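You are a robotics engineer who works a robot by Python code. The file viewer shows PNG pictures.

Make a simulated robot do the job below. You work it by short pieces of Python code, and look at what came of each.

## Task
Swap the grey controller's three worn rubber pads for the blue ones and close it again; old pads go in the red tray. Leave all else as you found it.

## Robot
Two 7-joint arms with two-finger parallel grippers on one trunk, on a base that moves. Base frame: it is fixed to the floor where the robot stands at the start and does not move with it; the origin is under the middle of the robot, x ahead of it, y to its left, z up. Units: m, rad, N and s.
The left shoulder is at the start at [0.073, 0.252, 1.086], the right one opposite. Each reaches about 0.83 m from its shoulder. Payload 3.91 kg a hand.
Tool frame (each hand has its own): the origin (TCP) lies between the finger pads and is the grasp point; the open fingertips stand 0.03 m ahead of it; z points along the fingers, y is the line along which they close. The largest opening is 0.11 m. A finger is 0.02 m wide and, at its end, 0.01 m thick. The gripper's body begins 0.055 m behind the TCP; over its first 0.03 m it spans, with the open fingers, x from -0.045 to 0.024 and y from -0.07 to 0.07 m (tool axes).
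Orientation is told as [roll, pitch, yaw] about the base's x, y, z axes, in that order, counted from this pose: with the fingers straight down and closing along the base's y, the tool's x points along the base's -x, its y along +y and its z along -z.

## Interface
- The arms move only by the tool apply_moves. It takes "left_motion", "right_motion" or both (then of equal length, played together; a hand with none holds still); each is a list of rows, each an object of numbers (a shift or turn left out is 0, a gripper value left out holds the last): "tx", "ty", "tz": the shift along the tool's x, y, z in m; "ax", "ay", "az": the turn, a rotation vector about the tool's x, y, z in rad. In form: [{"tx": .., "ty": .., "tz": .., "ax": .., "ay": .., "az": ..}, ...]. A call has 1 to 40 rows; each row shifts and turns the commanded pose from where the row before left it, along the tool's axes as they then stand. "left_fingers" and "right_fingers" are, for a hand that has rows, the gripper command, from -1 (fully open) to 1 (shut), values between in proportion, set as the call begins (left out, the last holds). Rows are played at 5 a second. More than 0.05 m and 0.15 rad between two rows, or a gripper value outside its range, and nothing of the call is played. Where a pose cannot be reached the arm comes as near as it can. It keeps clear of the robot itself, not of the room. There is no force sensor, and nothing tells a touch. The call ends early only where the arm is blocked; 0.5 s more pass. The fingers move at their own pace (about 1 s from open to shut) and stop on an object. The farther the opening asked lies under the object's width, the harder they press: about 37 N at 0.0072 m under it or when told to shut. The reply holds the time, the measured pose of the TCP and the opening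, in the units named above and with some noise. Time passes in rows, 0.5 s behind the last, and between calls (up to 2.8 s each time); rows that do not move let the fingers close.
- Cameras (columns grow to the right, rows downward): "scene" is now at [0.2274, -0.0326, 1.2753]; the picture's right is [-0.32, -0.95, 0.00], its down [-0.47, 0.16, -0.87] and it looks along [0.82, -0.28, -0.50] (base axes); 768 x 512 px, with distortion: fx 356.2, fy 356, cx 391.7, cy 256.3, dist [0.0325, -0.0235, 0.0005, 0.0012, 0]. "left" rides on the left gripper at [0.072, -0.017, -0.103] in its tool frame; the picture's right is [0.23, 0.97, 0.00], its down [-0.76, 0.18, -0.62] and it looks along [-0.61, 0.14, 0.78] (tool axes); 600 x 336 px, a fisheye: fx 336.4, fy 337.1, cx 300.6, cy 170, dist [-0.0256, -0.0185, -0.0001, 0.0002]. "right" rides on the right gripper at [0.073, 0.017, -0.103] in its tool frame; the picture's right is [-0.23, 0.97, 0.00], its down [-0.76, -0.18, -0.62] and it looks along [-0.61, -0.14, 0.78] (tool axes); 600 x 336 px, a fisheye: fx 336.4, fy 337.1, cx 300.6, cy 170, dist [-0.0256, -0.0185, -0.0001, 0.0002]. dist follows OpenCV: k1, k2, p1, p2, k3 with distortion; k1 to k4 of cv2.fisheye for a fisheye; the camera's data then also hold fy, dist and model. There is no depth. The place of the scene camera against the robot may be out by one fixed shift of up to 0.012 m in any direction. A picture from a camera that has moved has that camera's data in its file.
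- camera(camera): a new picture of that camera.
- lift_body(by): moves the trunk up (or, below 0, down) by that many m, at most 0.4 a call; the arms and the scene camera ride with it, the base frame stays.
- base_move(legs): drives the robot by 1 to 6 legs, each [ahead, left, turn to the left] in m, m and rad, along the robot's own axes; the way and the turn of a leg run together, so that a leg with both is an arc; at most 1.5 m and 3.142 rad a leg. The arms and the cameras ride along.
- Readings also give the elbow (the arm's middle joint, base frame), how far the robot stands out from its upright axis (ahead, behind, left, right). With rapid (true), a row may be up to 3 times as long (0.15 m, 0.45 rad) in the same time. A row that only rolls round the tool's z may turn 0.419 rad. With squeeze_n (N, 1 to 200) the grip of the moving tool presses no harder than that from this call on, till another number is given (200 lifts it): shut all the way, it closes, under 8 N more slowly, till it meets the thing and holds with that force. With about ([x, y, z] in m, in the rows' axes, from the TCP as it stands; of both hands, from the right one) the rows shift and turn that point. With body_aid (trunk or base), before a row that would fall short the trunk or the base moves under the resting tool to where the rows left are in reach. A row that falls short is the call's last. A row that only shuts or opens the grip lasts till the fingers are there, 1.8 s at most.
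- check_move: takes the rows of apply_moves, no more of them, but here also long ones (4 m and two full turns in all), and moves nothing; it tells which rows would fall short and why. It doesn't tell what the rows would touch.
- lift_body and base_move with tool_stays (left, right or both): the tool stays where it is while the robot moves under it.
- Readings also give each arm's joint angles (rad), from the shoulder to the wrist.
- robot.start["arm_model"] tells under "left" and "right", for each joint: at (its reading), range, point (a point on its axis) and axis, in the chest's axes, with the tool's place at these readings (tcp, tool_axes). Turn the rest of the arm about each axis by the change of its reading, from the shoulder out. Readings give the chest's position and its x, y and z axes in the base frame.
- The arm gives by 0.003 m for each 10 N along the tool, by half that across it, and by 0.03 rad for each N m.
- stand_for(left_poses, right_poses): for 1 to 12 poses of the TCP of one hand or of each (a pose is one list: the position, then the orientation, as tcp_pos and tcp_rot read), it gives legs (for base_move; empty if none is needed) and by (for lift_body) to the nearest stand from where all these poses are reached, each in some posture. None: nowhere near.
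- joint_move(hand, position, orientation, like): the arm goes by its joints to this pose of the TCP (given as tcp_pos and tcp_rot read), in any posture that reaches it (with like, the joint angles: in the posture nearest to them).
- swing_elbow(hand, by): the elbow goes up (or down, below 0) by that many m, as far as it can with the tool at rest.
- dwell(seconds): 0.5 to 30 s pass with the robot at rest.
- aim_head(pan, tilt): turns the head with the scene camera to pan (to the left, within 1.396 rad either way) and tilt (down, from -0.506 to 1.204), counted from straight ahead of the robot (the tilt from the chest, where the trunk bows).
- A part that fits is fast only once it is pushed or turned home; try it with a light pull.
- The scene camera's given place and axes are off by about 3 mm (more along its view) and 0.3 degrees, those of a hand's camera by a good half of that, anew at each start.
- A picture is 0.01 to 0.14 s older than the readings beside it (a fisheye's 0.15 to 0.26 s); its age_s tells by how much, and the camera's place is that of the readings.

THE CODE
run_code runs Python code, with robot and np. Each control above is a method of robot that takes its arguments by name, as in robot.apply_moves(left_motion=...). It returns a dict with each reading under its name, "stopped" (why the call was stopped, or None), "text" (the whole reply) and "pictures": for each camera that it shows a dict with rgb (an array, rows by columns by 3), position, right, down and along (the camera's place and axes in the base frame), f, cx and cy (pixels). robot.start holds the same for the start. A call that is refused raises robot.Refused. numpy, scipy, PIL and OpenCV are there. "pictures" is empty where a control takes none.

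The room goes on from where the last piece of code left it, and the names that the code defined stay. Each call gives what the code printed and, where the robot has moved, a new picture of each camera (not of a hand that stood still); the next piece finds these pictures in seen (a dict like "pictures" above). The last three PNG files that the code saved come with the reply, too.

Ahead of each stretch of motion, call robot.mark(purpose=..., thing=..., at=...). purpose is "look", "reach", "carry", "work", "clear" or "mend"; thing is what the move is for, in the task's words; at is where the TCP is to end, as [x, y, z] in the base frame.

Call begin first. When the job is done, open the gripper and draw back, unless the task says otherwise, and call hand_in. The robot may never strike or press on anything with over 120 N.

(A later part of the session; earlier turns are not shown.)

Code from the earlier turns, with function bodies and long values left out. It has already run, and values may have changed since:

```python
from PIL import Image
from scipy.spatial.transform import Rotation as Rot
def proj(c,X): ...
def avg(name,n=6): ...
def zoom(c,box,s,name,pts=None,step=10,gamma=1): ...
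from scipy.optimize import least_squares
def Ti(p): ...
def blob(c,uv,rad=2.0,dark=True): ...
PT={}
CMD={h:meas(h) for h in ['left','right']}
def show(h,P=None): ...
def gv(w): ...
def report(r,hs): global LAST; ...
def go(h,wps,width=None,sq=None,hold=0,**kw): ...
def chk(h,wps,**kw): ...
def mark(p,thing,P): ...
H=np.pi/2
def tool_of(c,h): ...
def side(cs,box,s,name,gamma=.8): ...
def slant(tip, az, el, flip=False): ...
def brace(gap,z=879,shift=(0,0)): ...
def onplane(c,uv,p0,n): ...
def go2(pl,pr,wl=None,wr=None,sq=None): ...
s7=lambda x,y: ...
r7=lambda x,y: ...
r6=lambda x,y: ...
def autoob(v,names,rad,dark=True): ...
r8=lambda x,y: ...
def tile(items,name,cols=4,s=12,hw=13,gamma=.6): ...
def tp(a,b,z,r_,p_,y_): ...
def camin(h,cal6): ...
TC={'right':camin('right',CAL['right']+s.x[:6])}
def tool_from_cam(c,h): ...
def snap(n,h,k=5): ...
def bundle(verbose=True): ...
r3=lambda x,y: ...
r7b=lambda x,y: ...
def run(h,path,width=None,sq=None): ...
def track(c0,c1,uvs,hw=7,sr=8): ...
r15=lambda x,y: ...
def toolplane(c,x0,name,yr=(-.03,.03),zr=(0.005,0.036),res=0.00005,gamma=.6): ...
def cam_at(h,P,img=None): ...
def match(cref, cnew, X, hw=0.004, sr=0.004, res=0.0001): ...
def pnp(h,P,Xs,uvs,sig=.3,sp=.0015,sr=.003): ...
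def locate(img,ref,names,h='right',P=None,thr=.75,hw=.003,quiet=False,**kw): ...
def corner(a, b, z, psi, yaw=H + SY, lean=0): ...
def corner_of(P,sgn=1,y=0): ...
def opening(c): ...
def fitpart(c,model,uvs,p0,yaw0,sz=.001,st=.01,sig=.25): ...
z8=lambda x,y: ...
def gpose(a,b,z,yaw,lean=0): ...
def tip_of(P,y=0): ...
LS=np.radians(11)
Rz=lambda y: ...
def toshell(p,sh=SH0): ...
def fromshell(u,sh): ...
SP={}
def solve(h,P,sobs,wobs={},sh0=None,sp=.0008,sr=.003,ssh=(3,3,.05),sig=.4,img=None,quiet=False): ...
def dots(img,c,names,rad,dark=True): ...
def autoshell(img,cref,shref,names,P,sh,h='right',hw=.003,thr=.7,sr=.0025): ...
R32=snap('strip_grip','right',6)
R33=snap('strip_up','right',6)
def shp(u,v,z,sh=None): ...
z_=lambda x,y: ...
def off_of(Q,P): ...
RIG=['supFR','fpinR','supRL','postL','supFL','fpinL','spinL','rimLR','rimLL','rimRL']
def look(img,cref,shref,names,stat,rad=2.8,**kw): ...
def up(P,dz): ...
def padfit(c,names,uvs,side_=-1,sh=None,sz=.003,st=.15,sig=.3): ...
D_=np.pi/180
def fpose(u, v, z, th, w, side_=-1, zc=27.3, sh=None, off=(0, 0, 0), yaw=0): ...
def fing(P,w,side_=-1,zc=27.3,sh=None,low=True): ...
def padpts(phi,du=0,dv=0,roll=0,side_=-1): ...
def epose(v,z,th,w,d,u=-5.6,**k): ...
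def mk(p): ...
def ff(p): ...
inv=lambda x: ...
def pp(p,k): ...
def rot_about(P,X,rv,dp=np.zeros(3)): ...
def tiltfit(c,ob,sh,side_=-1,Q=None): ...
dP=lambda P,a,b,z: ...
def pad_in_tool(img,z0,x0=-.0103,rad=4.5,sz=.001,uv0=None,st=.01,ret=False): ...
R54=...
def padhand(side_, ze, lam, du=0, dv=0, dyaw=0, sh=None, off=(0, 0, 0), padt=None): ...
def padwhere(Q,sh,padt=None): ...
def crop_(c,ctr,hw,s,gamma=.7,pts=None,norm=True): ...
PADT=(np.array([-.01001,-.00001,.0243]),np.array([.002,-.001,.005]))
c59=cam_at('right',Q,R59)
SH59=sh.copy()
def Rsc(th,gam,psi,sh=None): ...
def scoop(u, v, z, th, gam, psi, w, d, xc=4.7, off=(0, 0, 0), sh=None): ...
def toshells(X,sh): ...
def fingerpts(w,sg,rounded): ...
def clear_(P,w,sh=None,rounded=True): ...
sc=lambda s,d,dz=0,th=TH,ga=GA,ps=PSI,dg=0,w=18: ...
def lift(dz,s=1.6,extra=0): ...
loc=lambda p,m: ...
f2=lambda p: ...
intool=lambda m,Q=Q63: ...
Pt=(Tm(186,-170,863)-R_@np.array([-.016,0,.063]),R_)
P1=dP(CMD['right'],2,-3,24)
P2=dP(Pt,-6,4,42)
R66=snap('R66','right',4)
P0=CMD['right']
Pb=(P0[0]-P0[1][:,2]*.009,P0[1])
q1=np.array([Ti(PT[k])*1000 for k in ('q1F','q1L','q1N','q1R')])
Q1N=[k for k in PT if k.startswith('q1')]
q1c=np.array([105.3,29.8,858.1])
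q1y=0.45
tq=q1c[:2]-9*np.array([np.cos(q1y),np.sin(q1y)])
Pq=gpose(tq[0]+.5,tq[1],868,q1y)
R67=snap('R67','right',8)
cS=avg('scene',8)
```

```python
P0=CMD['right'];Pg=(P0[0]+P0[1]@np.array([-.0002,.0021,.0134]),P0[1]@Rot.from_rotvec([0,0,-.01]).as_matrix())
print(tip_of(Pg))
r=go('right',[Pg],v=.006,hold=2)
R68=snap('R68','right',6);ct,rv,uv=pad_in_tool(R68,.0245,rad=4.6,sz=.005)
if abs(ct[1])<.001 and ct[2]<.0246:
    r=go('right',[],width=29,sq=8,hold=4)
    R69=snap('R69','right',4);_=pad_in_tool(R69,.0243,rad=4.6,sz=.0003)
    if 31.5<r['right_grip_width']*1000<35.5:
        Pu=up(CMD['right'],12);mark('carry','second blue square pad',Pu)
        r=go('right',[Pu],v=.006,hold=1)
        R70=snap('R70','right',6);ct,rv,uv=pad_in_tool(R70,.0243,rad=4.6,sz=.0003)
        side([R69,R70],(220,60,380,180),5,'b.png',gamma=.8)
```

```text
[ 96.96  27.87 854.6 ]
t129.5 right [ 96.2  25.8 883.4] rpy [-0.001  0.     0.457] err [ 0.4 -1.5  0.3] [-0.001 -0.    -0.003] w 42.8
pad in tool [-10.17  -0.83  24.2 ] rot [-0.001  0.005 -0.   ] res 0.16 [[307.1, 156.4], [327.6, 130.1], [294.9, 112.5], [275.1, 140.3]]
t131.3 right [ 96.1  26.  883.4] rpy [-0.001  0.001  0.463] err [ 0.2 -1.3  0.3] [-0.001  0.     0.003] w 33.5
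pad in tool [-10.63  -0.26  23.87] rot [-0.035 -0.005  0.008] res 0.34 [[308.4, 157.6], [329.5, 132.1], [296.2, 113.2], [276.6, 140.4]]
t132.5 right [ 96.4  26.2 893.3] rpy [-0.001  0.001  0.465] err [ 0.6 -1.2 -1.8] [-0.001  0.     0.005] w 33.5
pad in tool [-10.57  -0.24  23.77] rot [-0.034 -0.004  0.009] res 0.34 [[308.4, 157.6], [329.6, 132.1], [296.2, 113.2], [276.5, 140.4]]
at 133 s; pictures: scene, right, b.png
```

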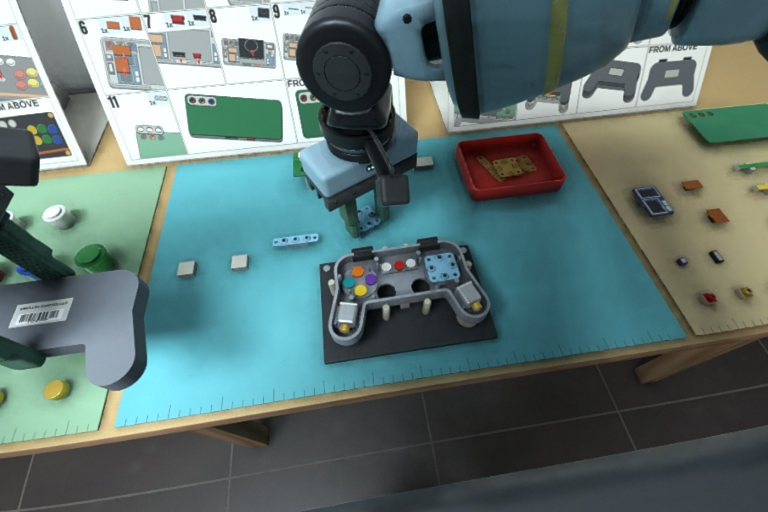

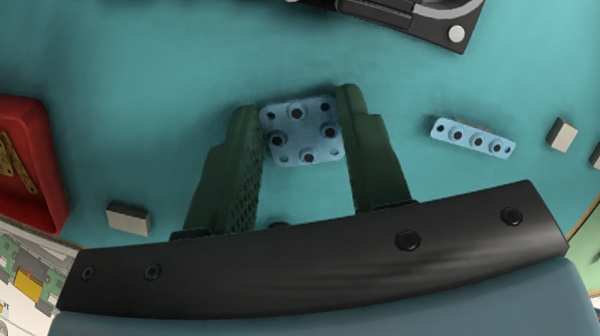

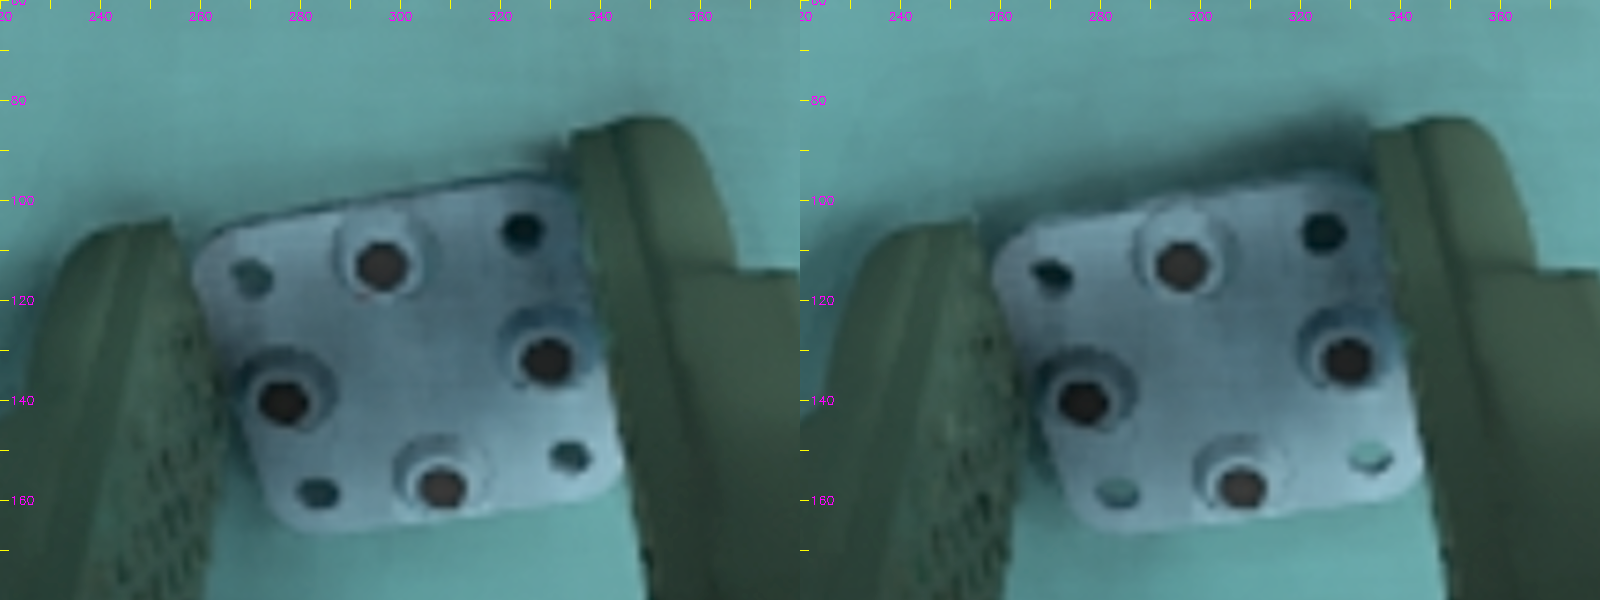

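```python
def pad8(img,p0,zR=.0243,ref=None,st=.3):
    t=dict(TC['right'])
    m=np.array([[-12,0,0],[0,12,0],[12,0,0],[0,-12,0],[12,12,1.6],[12,-12,1.6],[-12,12,1.6],[-12,-12,1.6]])/1000
    X=lambda p:p[:3]+Rot.from_rotvec(p[3:]).apply(m)
    if ref is None: 
        uv=proj(t,X(p0));return uv
    uv=ref
    f=lambda p:np.r_[((proj(t,X(p))-uv)/np.r_[[.08]*4,[.25]*4][:,None]).ravel(),((p[:3]+Rot.from_rotvec(p[3:]).apply([0,-.017,0]))[2]-zR)/.0003,p[3:5]/st]
    s=least_squares(f,p0,x_scale=.001);print((s.x[:3]*1000).round(2),s.x[3:].round(3),s.fun.round(1));return s.x
p0=np.r_[PADT[0],PADT[1]];g=pad8(R54,p0)
R70=avg('right',12)
tr=track(R54,R70,[tuple(x) for x in g],hw=6,sr=5);print(tr.round(2))
pQ1=pad8(R70,p0,ref=g+tr[:,:2])
pQ1b=pad8(R70,p0,ref=np.r_[g[:4]+(uv-pad_in_tool(R54,.0243,rad=4.6,sz=.0003)[2]),g[4:]+tr[4:,:2]])
```

```text
[[-0.04  1.83  0.96]
 [ 0.35  2.57  0.95]
 [-0.58  1.66  0.94]
 [-0.25  0.79  0.96]
 [ 0.37  2.92  0.98]
 [ 0.12  0.54  0.96]
 [ 0.41  2.9   0.91]
 [-0.06  0.68  0.93]]
[-9.75 -0.05 22.49] [-0.073  0.003 -0.001] [ 0.8 -0.3 -2.6  1.5  1.8 -0.3  0.1 -0.2 -0.7 -2.3 -1.3  0.6  0.7 -0.8  1.   0.  -1.9 -0.2  0. ]
pad in tool [-10.04  -0.02  24.34] rot [ 0.006 -0.001  0.007] res 0.1 [[308.5, 155.8], [329.3, 129.4], [296.9, 111.4], [276.8, 139.6]]
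[-9.72 -0.05 22.4 ] [-0.076  0.008 -0.001] [ 0.6 -0.8 -2.6  1.8  1.8 -0.9  0.4  0.4 -0.7 -1.7 -1.4  0.7  0.7 -0.6  1.  -0.2 -2.  -0.3  0. ]
at 133 s; pictures: none, as the robot has not moved
```

```python
PADT=(np.array([-.0099,-.00005,.0227]),np.array([-.073,.003,.0]))
LAM=(11.3+4.2)*D_
SH=np.array([5.5,0.3,0.018])
Ph=padhand(1,903,LAM,off=(0,0,-.3))
P1=dP(CMD['right'],-8,0,40)
print(show('right',P1),show('right',Ph));padwhere(Ph,SH)
mark('carry','second blue square pad',padhand(1,888.5,LAM))
r=go('right',[P1,up(Ph,7),Ph],v=.022,hold=3,blend=.015)
R71=snap('R71','right',8);print(track(R70,R71,[tuple(x) for x in uv],hw=6,sr=5).round(2))
NAMES2=RIG+['oRF','oRN','oRL','oRR','pRNL','postR','supRR']
P=CMD['right'];so=autoshell(R71,c59,SH59,[k for k in NAMES2 if k[:3]!='rim'],P,SH);Q,sh=solve('right',P,so,{},sp=.001)
c71=cam_at('right',Q,R71);o_=padwhere(Q,sh);Q71,SH71=Q,sh.copy()
zoom(R71,(60,20,400,200),4,'b.png',gamma=.7,pts=proj(c71,np.array([fromshell(SP[k],sh) for k in NAMES2+['pLNL','pLFR']])))
```

```text
right [ 87.8  27.3 935.1] rpy [0.   0.   0.46] right [ -5.2  40.5 933.6] rpy [ 0.198 -0.003  0.017]
{'hNL': array([-12.  ,  57.03, 912.01]), 'hFR': array([ 12. ,  33.9, 905.6]), 'eL': array([  0.  ,  62.11, 912.39]), 'eR': array([  0.  ,  29.35, 903.3 ])}
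t134.8 right [ -6.2  40.5 933.7] rpy [0.199 0.001 0.021] err [-1.   0.   0.1] [0.001 0.004 0.004] w 33.5
[[-0.14 -0.04  0.96]
 [-0.09  0.05  0.98]
 [ 0.02 -0.01  0.99]
 [ 0.21  0.23  0.93]]
hand right [ -5.3  40.5 933.3] rpy [ 0.198 -0.003  0.017] off [-0.11  0.04 -0.29] [ 0.0006 -0.0005  0.    ] shell [ 6.511 -0.065  0.004] 
   supFR 0.4 fpinR 0.2 supFL 1.9 spinL 1.1 oRF 0.2 oRN 0.3 oRL 0.3 oRR 0.4 pRNL 1.0
{'hNL': array([-13.91,  57.28, 911.74]), 'hFR': array([ 10.42,  34.49, 905.32]), 'eL': array([ -1.98,  62.53, 912.12]), 'eR': array([ -1.52,  29.78, 903.01])}
at 135 s; pictures: scene, right, b.png
```

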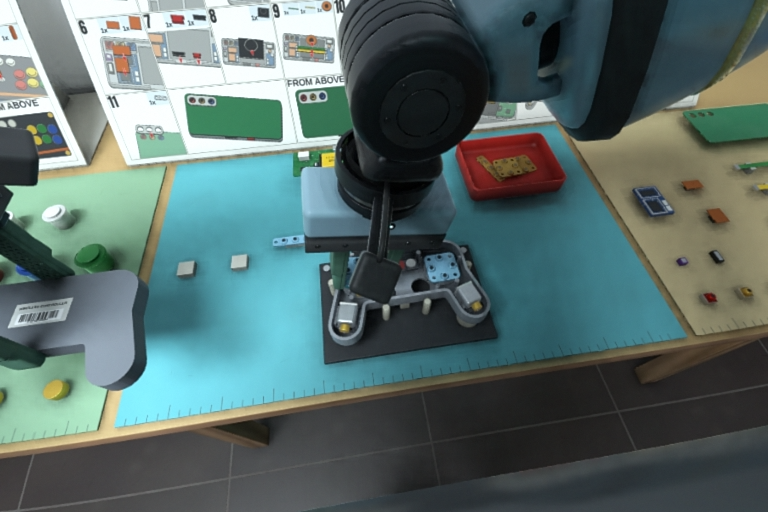

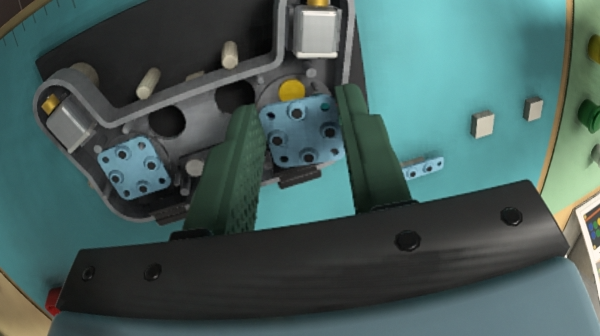

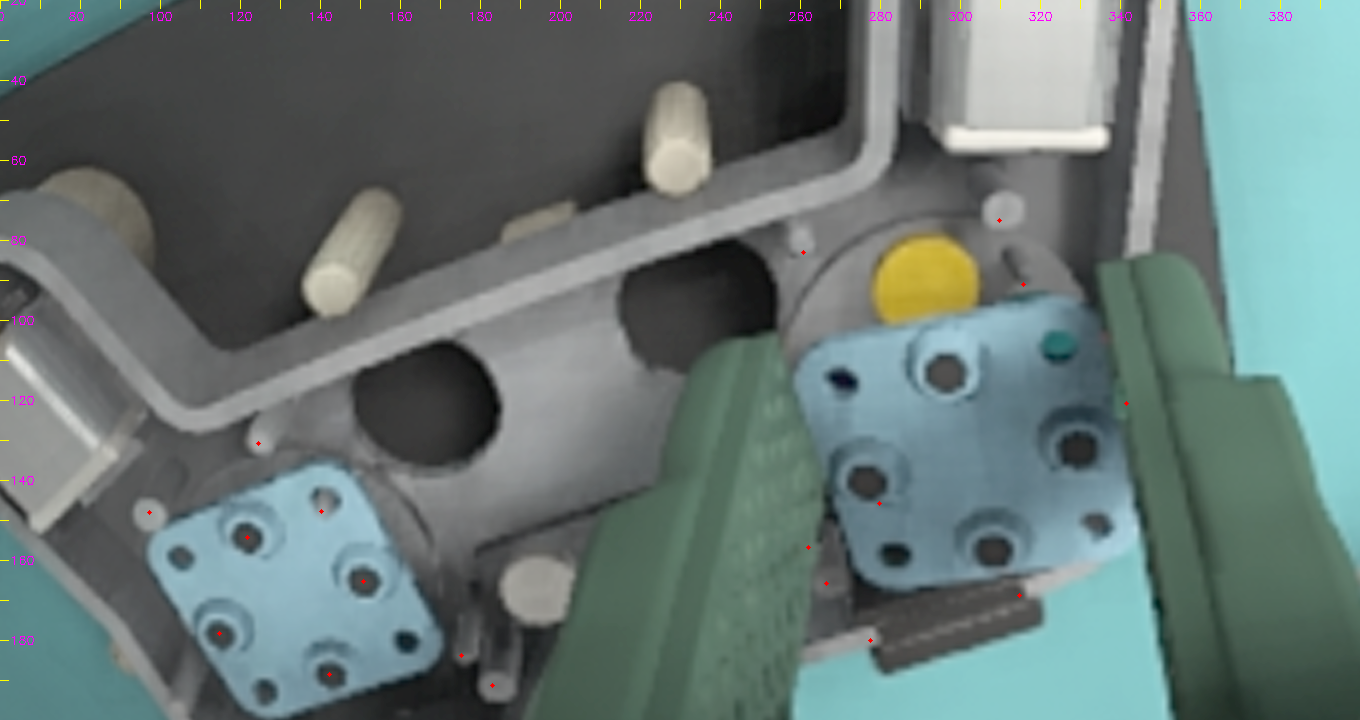

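```python
R71=avg('right',14)
so.pop('spinL',None);so.pop('pRNL',None)
so['supFL']=blob(R71,(310.8,72.3),4.5,False);so['supRR']=blob(R71,(184.3,190.8),4,False)
Q,sh=solve('right',P,so,{},sp=.001,sh0=np.array([5.5,0,.02]));c71=cam_at('right',Q,R71);Q71,SH71=Q,sh.copy();padwhere(Q,sh)
ims=[]
for k,zs in (('pLNL',(884,887.5,891.7)),('fpinL',(884,892,898.2)),('supFL',(884,892.2)),('postR',(884,890,896.7))):
    u,v,z=SP[k];pp_=proj(c71,np.array([fromshell((u,v,zz),sh) for zz in zs]));ims.append(crop_(c71,pp_.mean(0),14,15,pts=pp_))
Image.fromarray(np.hstack(ims)).save('a.png')
```

```text
hand right [ -5.2  40.4 932.1] rpy [ 0.199 -0.003  0.017] off [-0.01 -0.07 -1.49] [ 0.0012 -0.0002  0.    ] shell [5.606 0.633 0.014] 
   supFR 0.2 fpinR 0.6 supFL 0.2 oRF 0.4 oRN 0.3 oRL 0.6 oRR 0.2 supRR 0.6
{'hNL': array([-12.37,  56.6 , 910.54]), 'hFR': array([ 11.73,  33.58, 904.11]), 'eL': array([ -0.39,  61.74, 910.93]), 'eR': array([ -0.25,  28.98, 901.8 ])}
at 135 s; pictures: a.png
```

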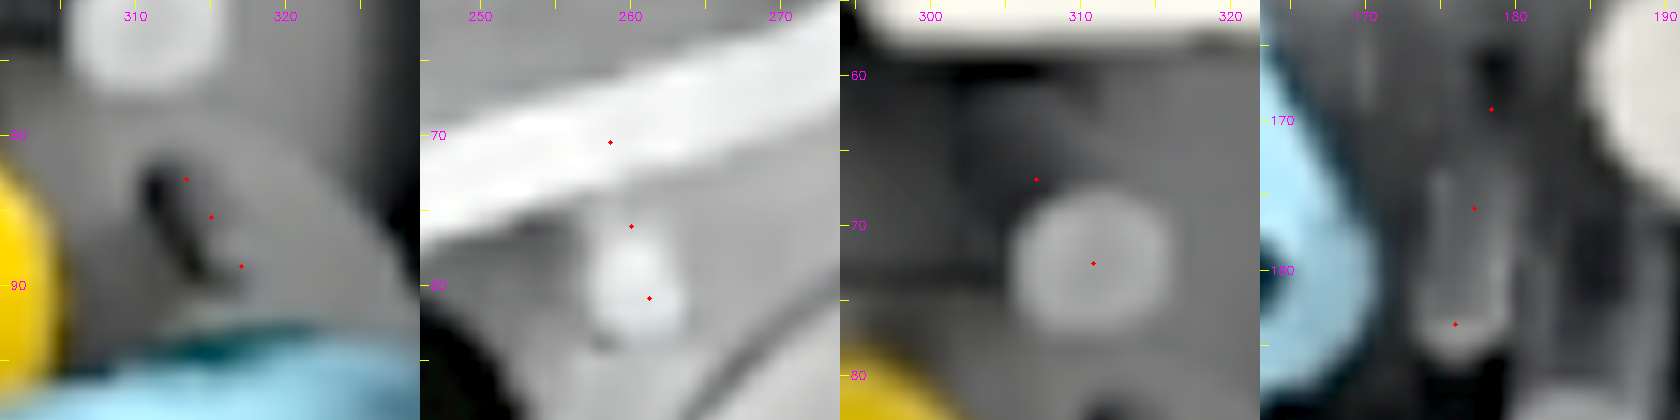

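```python
SH=SH71.copy();OFF=off_of(Q71,CMD['right']);OFF[2]=-1.1
P2=padhand(1,891.6,LAM,du=0,dv=-.2,off=OFF)
r=go('right',[P2],v=.005,hold=3)
R72=snap('R72','right',10);print(track(R70,R72,[tuple(x) for x in uv],hw=5,sr=5).round(2))
N3=['supFR','fpinR','supFL','fpinL','oRF','oRN','oRL','oRR','supRR','postR']
P=CMD['right'];so=autoshell(R72,c71,SH71,N3,P,SH);Q,sh=solve('right',P,so,{},sp=.001)
padwhere(Q,sh);c72=cam_at('right',Q,R72);Q72,SH72=Q,sh.copy()
zoom(R72,(245,70,355,180),9,'b.png',gamma=.6,pts=proj(c72,np.array([fromshell(np.array(SP[k])-(0,.2,0),sh) for k in ('pLNL','pLFR')])))
```

```text
t136.3 right [ -6.   39.6 921.3] rpy [0.198 0.002 0.011] err [-1.1 -1.1 -1.7] [ 0.     0.005 -0.002] w 33.5
[[-0.07  0.06  0.99]
 [-0.09  0.07  0.98]
 [ 0.06  0.02  0.99]
 [ 0.2   0.14  0.97]]
hand right [ -4.9  40.6 921.1] rpy [ 0.199 -0.003  0.013] off [-0.01 -0.07 -1.83] [ 0.0015  0.0004 -0.    ] shell [5.698 1.25  0.016] 
   supFR 0.0 fpinR 0.5 supFL 0.1 fpinL 0.5 oRF 0.1 oRN 0.1 oRL 0.2 oRR 0.1 supRR 0.3 postR 0.4
{'hNL': array([-11.96,  56.25, 899.61]), 'hFR': array([ 11.98,  33.07, 893.15]), 'eL': array([  0.06,  61.3 , 899.99]), 'eR': array([ -0.04,  28.55, 890.85])}
at 136 s; pictures: scene, right, b.png
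```

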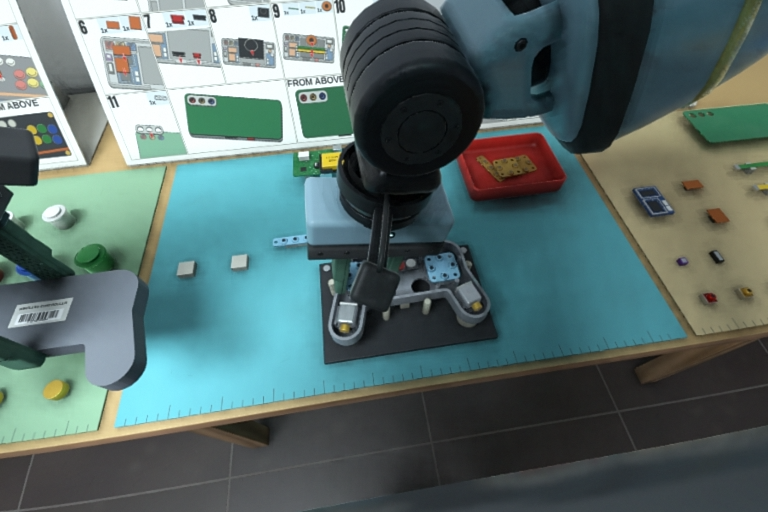

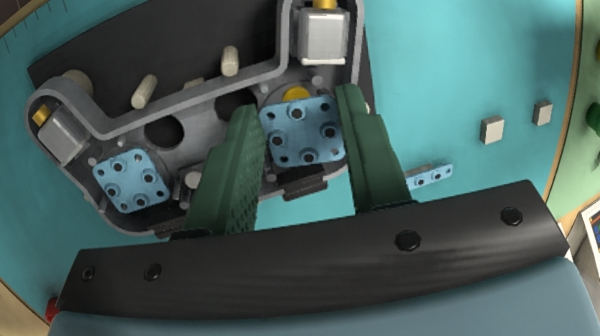

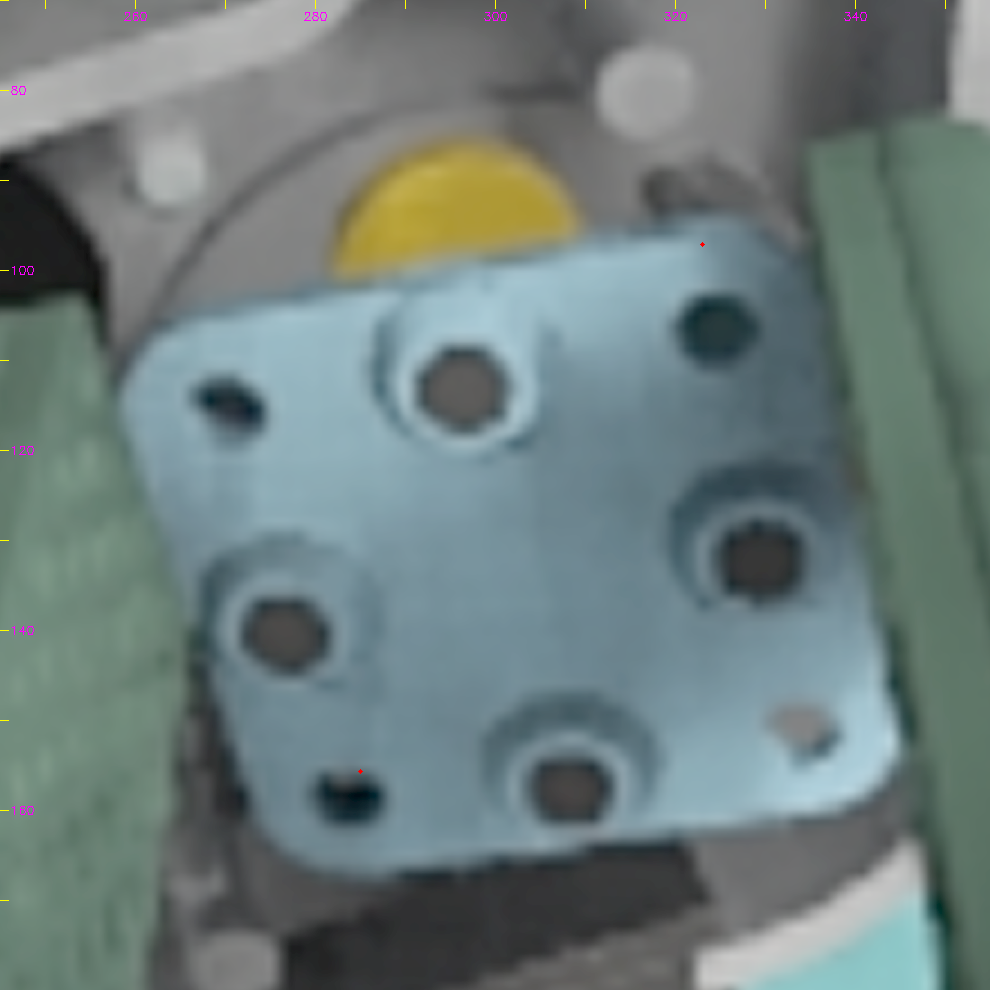

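```python
R72=avg('right',24);c72=cam_at('right',Q72,R72)
ct,rv=PADT;Rp=Rot.from_rotvec(rv)
ring=[ct+Rp.apply(np.array([-12+1.9*np.cos(a),-12+1.9*np.sin(a),z])/1000) for z in (1.6,3.4) for a in np.linspace(0,2*np.pi,12,endpoint=False)]
pts=proj(TC['right'],np.array(ring));pp_=proj(c72,np.array([fromshell((12,33.7,z),SH72) for z in (890.5,891.7)]))
p2=proj(c72,np.array([fromshell((-12,57.7,z),SH72) for z in (884,887.5,891.7)]))
Image.fromarray(np.hstack([crop_(R72,(284,158),9,33,gamma=.7),crop_(R72,(284,158),9,33,gamma=.7,pts=np.r_[pts,pp_]),crop_(R72,(321,92),9,33,pts=p2)])).save('a.png')
```

```text
at 136 s; pictures: a.png
```

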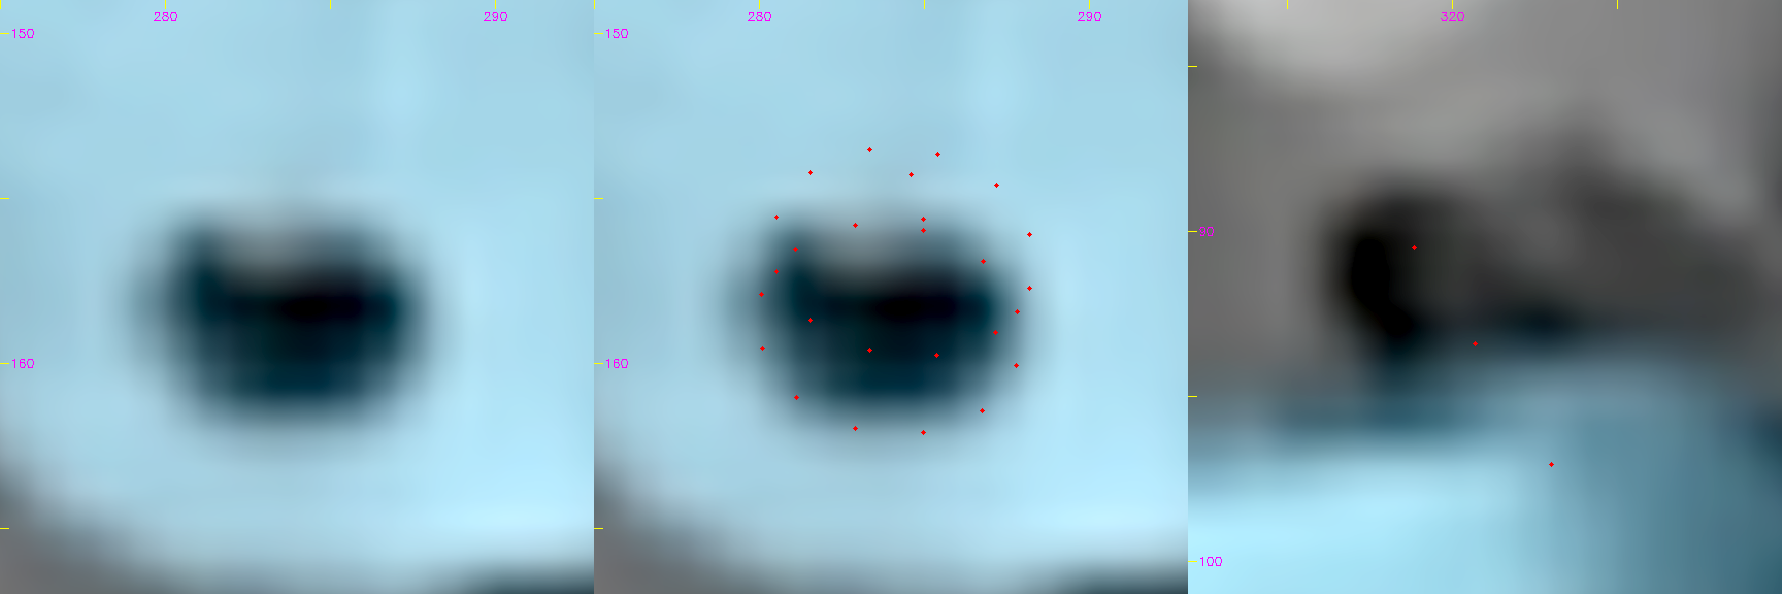

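```python
SH=SH72.copy()
P3=dP(CMD['right'],0,.4,-2.4)
r=go('right',[P3],v=.0012,hold=3,ease=False)
R73=snap('R73','right',12);print(track(R70,R73,[tuple(x) for x in uv],hw=5,sr=5).round(2))
P=CMD['right'];so=autoshell(R73,c72,SH72,N3,P,SH);Q,sh=solve('right',P,so,{},sp=.001)
padwhere(Q,sh);c73=cam_at('right',Q,R73);Q73,SH73=Q,sh.copy()
pp_=proj(c73,np.array([fromshell((12,33.7,z),SH73) for z in (890.5,891.7)]))
Image.fromarray(np.hstack([crop_(R73,(284,158),9,33,gamma=.7),crop_(R73,(284,158),9,33,gamma=.7,pts=np.r_[pts,pp_])])).save('a.png')
```

```text
t137.6 right [ -4.9  40.  919.1] rpy [0.198 0.002 0.011] err [-0.  -1.1 -1.5] [ 0.     0.005 -0.002] w 33.5
[[-0.07  0.08  0.99]
 [-0.13  0.05  0.98]
 [ 0.07  0.02  0.99]
 [ 0.19  0.12  0.97]]
hand right [ -4.9  41.2 918.5] rpy [ 0.198 -0.002  0.013] off [ 0.03  0.05 -2.09] [0.0009 0.0011 0.    ] shell [5.408 0.809 0.017] 
   supFR 0.1 fpinR 0.5 supFL 0.4 fpinL 0.3 oRF 0.1 oRN 0.1 oRL 0.3 oRR 0.1 supRR 0.0 postR 0.6
{'hNL': array([-11.6 ,  57.19, 896.94]), 'hFR': array([ 12.32,  34.  , 890.48]), 'eL': array([  0.41,  62.24, 897.31]), 'eR': array([  0.3 ,  29.48, 888.19])}
at 138 s; pictures: scene, a.png
```

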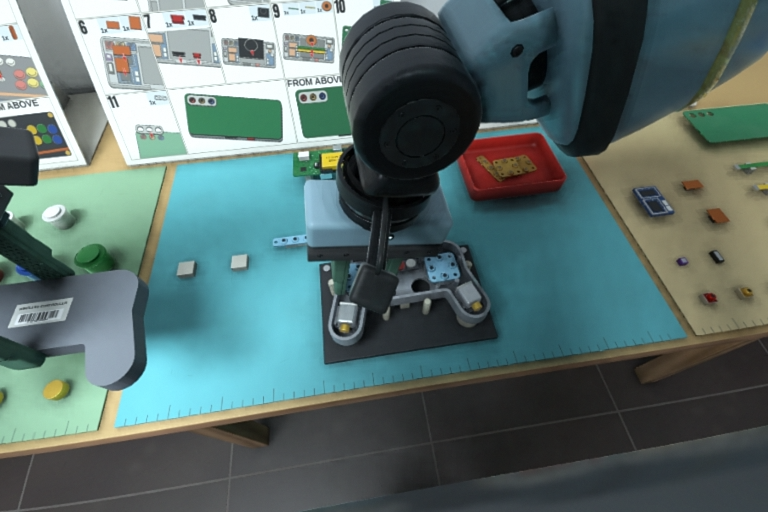

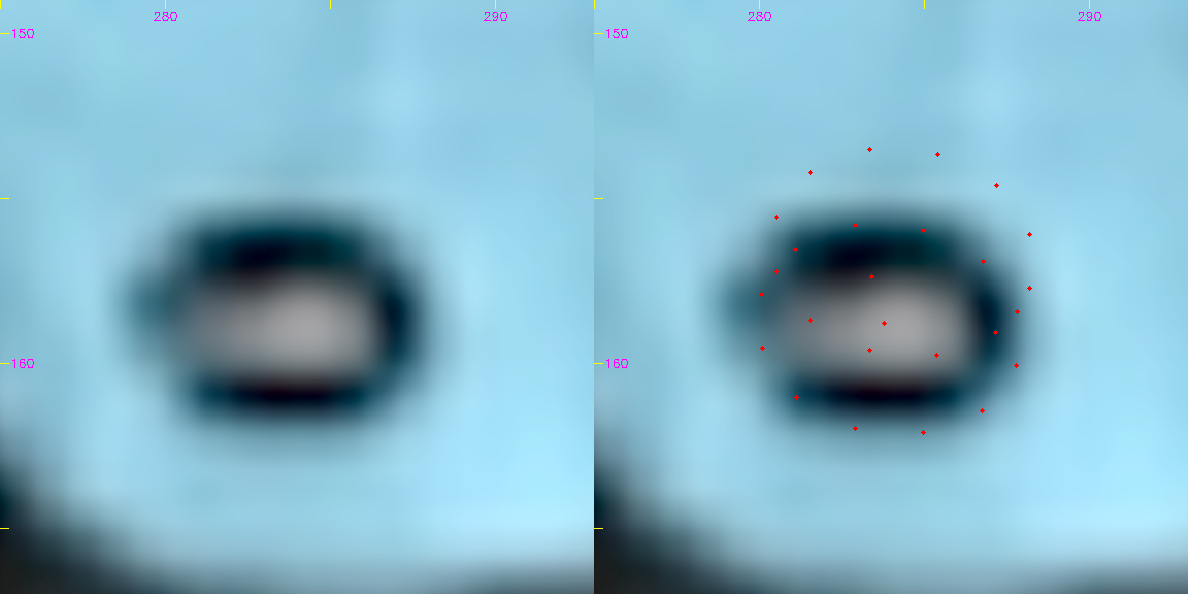

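```python
SH=SH73.copy();P0=CMD['right'];Pu=dP(P0,0,-1.5,18)
mark('clear','second blue square pad',Pu)
r=run('right',[P0,P0,P0,dP(P0,0,-.3,5),dP(P0,0,-1,13),Pu,Pu,Pu],width=40)
R74=snap('R74','right',8)
P=CMD['right'];so=autoshell(R74,c71,SH71,N3,P,SH);Q,sh=solve('right',P,so,{},sp=.001);c74=cam_at('right',Q,R74);Q74,SH74=Q,sh.copy()
uvL={k:blob(R74,blob(R74,proj(c74,fromshell(m,sh)),4.5,True),4,True) for k,m in dict(F=(12,45.9,891.1),L=(0,57.9,891.1),N=(-12,45.9,891.1),R=(0,33.9,891.1)).items()}
_=padfit(c74,list(uvL),list(uvL.values()),side_=1,sh=sh,sz=.002)
zoom(R74,(245,55,355,160),9,'b.png',gamma=.6,pts=proj(c74,np.array([fromshell(SP[k],sh) for k in ('pLNL','pLFR')])))
```

```text
t139.6 right [ -5.1  39.  938.4] rpy [0.198 0.002 0.011] err [-0.2 -0.6 -0.2] [ 0.     0.005 -0.002] w 41.0
hand right [ -4.9  39.6 937. ] rpy [ 0.199 -0.003  0.013] off [ 0.01 -0.04 -1.51] [ 0.0015 -0.0005  0.    ] shell [5.293 1.14  0.016] 
   supFR 0.1 fpinR 0.2 supFL 0.2 fpinL 0.4 oRF 0.2 oRN 0.0 oRL 0.1 oRR 0.0 supRR 0.4 postR 0.2
pad in shell [  0.44  46.25 890.67] yaw 0.004 tilt about a,b [-0.001 -0.002] res [0.03 0.06 0.03 0.02]
at 140 s; pictures: scene, right, b.png
```

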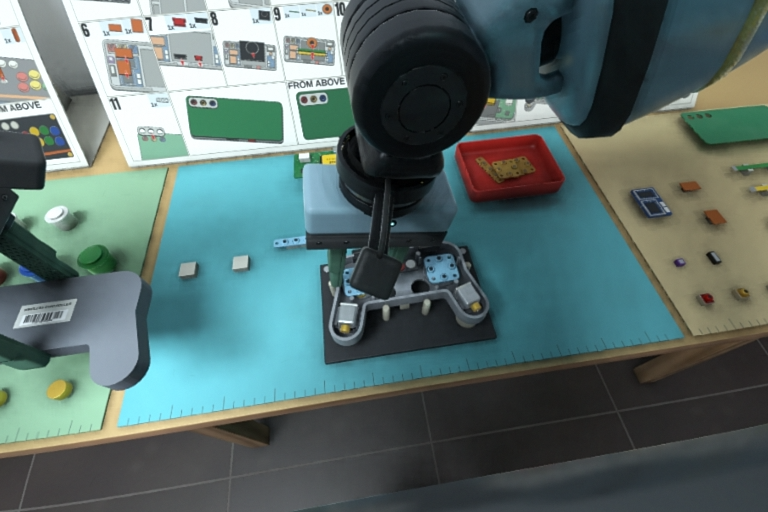

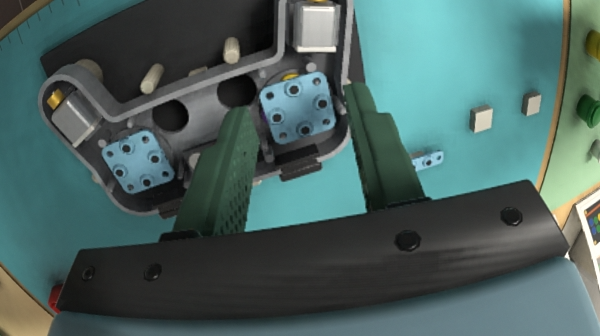

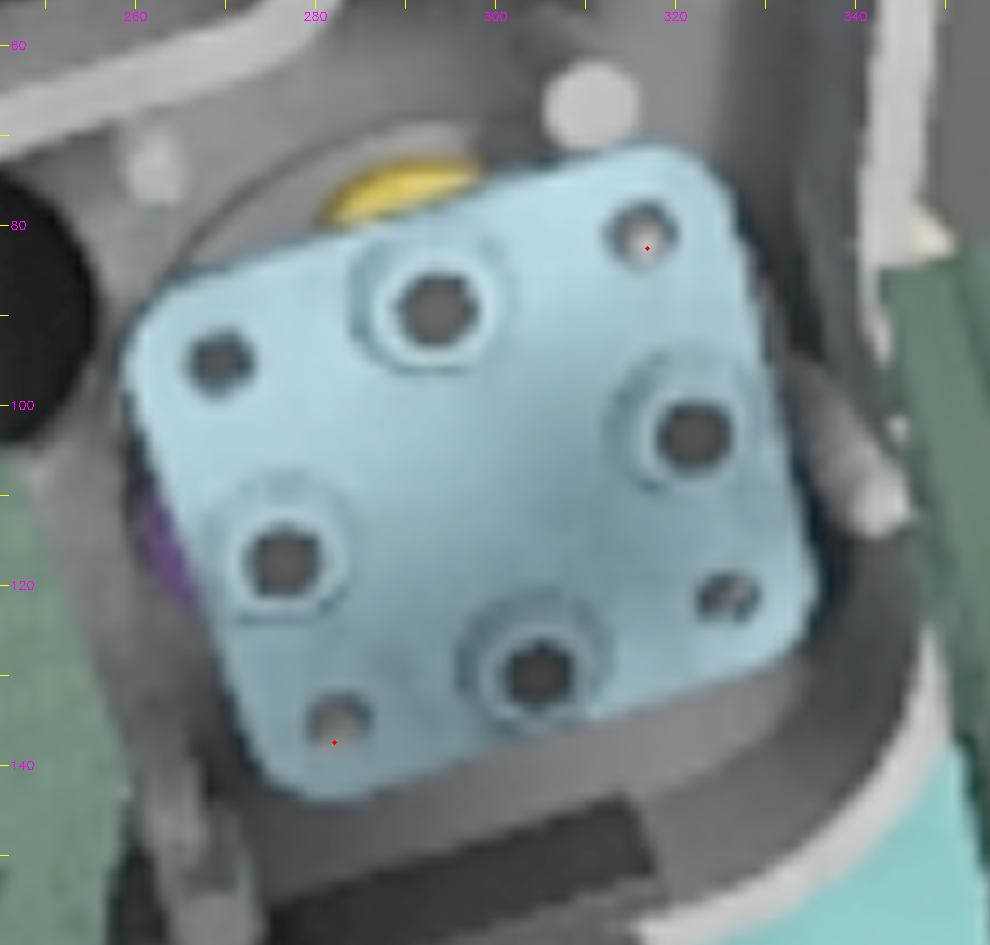

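```python
SH=SH74.copy()
side([R32,R33],(240,20,380,180),5,'a.png',gamma=.7)
stc=np.array([88.2,120.5,866.3])
Ps=gpose(stc[0]-.5,stc[1],875,H,LS)
mark('reach','blue strip pad',gpose(stc[0]-.5,stc[1],862.7,H,LS))
wps=[gpose(25,62,922,.55,-2*D_),gpose(80,115,905,H-.12,LS*.9),Ps]
chk('right',wps)
```

```text
every row is in reach
at 140 s; pictures: scene, a.png
```

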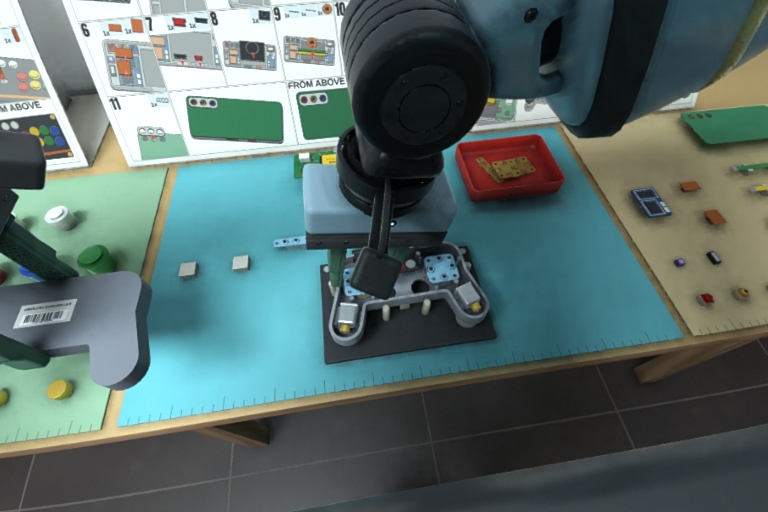

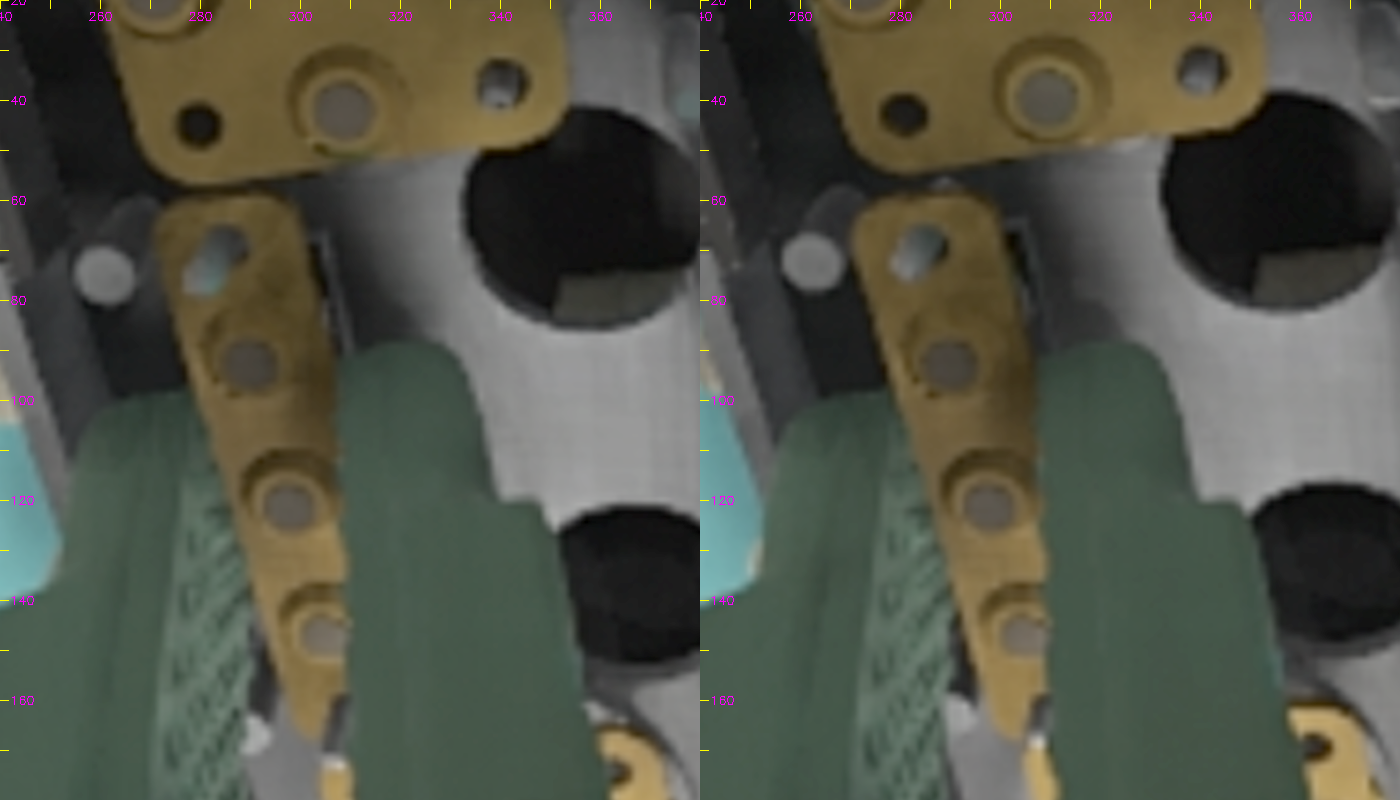

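```python
r=go('right',wps,width=19,sq=15,hold=3,w=.14)
R75=snap('R75','right',8)
t=TC['right']
def strip_fit(img,g,p0,rad=4.2,st=.02,sz=.002,hole=None):
    m=np.array([[13.95,0,0],[0,0,0],[-13.95,0,0]])/1000
    uv=np.array([blob(img,blob(img,u,rad+1,True),rad,True) for u in g]) if rad else np.array(g,float)
    n=len(uv);X=lambda p:p[:3]+Rot.from_rotvec([0,p[3],p[4]]).apply(m[:n])
    f=lambda p:np.r_[((proj(t,X(p))-uv)/.15).ravel(),(p[2]-p0[2])/sz,p[3]/st]
    s=least_squares(f,np.r_[p0,0,0],x_scale=.001);print('strip in tool',(s.x[:3]*1000).round(2),s.x[3:].round(3),s.fun.round(1),uv.round(1).tolist());return s.x,uv
oldS,_=strip_fit(R32,[(289.6,92.8),(297.6,121.6),(305,147)],np.array([0,0,.0245]),rad=0)
c0=cam_at('right',CMD['right'],R75);g=proj(c0,np.array([PT[k] for k in('stR','stM','stL')]));print(g)
p0=CMD['right'][1].T@(PT['stM']-CMD['right'][0]);print(p0*1000)
pS,uvS=strip_fit(R75,g,p0)
zoom(R75,(220,20,380,180),6,'a.png',gamma=.7,pts=uvS)
```

```text
t142.9 right [ 80.8 119.7 901.4] rpy [-0.19  -0.001  1.569] err [-1.5  0.5 -1.6] [ 0.001  0.002 -0.002] w 19.5
strip in tool [-2.18 -0.52 23.08] [ 0.005 -0.005] [-0.1  1.   0.4 -2.  -0.2  1.  -0.7  0.3] [[289.6, 92.8], [297.6, 121.6], [305.0, 147.0]]
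[[294.0444  76.6106]
 [300.8471 103.622 ]
 [307.5576 128.6313]]
[-1.3055  1.0888 37.2454]
strip in tool [-2.08  0.71 36.57] [-0.008  0.006] [ 0.2 -0.2 -0.4  0.5  0.2 -0.4 -0.3 -0.4] [[293.4, 79.0], [300.5, 105.8], [306.8, 130.9]]
at 143 s; pictures: scene, right, a.png
```

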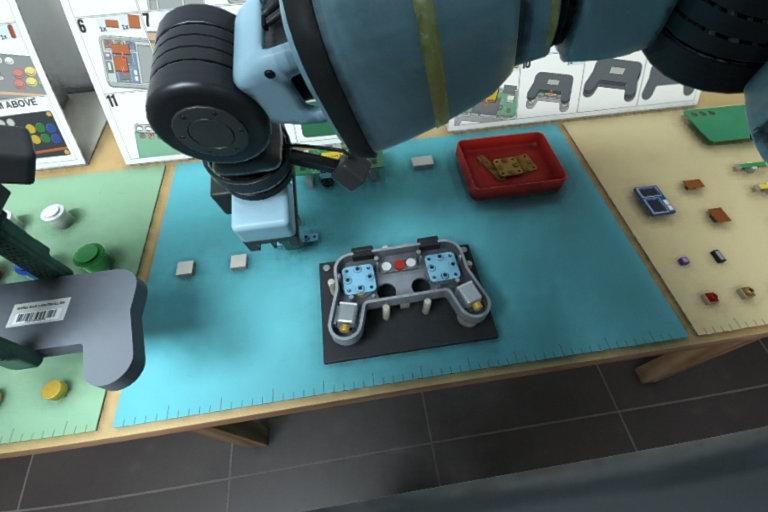

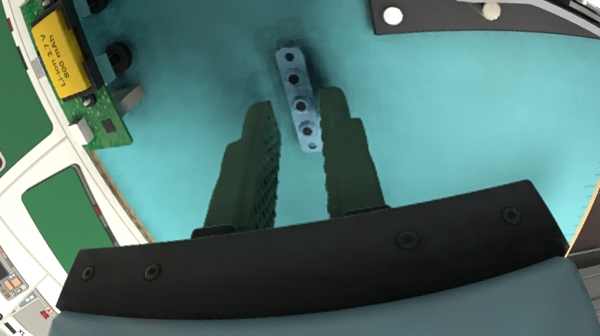

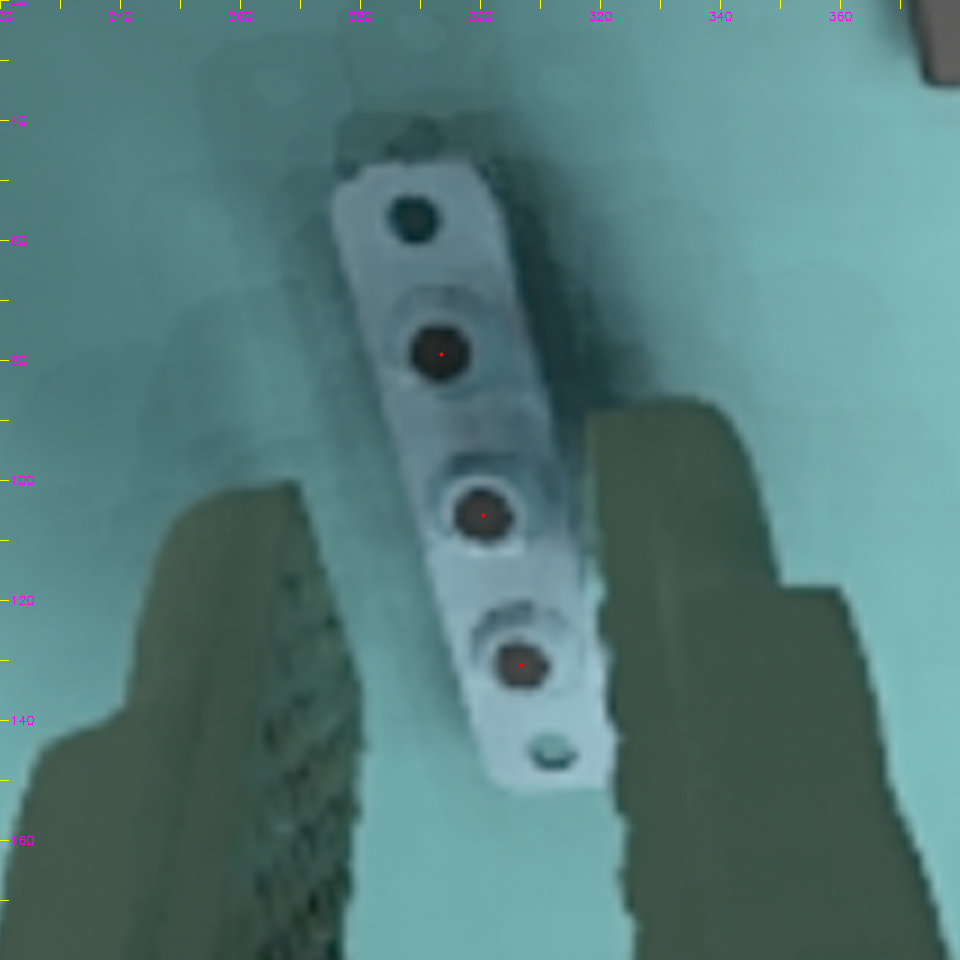

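```python
P0=CMD['right'];Pg=(P0[0]+P0[1]@np.array([0,.0011,.0133]),P0[1]@Rot.from_rotvec([0,0,.008]).as_matrix())
r=go('right',[Pg],v=.006,hold=3)
R76=snap('R76','right',6);pS,uvS=strip_fit(R76,[(289.6,92.8),(297.6,121.6),(305,147)],np.array([-.002,0,.0232]),rad=4.5)
if abs(pS[1]+.0005)<.0008 and abs(pS[2]-.0232)<.001:
    r=go('right',[],width=6.5,sq=10,hold=3)
    R77=snap('R77','right',6);pS2,uv2=strip_fit(R77,uvS[:2],pS[:3],rad=4.5,sz=.0002)
    side([R76,R77],(240,40,350,180),6,'a.png',gamma=.7)
```

```text
t144.4 right [ 84.5 118.7 889.8] rpy [-0.188 -0.001  1.569] err [ 0.7 -0.5  0.1] [-0.001  0.004  0.006] w 19.5
strip in tool [-2.51  1.2  23.86] [-0.008  0.006] [-0.3 -0.7  0.5  1.4 -0.3 -0.7  0.3 -0.4] [[294.3, 91.8], [301.7, 120.0], [308.5, 146.4]]
at 144 s; pictures: scene, right
```

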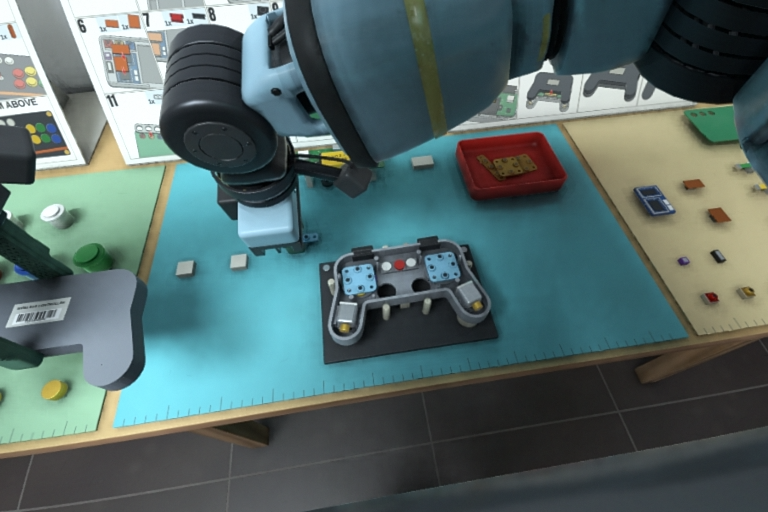

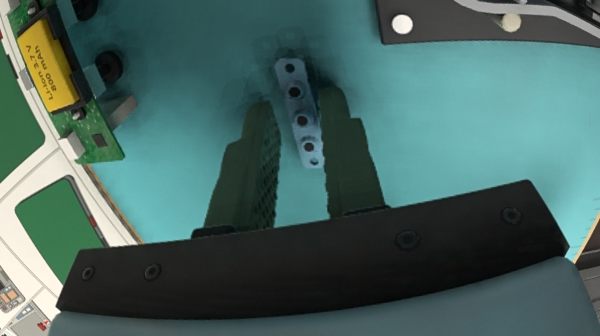

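```python
P0=CMD['right'];Pg=(P0[0]+P0[1]@np.array([0,.0015,.0006]),P0[1]@Rot.from_rotvec([0,0,.005]).as_matrix())
r=go('right',[Pg],hold=2)
R76=snap('R76','right',6);pS,uvS=strip_fit(R76,[(290.6,92.8),(298.6,121.6),(305.5,147)],np.array([-.002,0,.0232]),rad=4.5)
if abs(pS[1]+.0005)<.0009 and abs(pS[2]-.0232)<.001:
    r=go('right',[],width=6.5,sq=10,hold=3)
    R77=snap('R77','right',6);pS2,uv2=strip_fit(R77,uvS[:2],pS[:3],rad=4.5,sz=.0002)
    side([R76,R77],(240,40,350,180),6,'a.png',gamma=.7)
```

```text
t145.1 right [ 82.3 119.1 889.4] rpy [-0.19  -0.008  1.557] err [-0.1 -0.2  0.6] [ 0.006  0.002 -0.001] w 19.5
strip in tool [-2.69 -0.98 24.16] [-0.004 -0.008] [-0.  -0.7 -0.   1.4  0.  -0.7  0.5 -0.2] [[288.8, 93.1], [296.9, 121.0], [304.3, 147.1]]
t146.5 right [ 80.6 117.7 889.1] rpy [-0.19  -0.008  1.557] err [-1.8 -1.5  0.3] [ 0.006  0.002 -0.001] w 10.9
strip in tool [-3.2  -0.63 24.14] [-0.013 -0.017] [ 0.1  0.3 -0.1 -0.4 -0.1 -0.6] [[289.6, 93.9], [298.0, 122.2]]
at 147 s; pictures: scene, right, a.png
```

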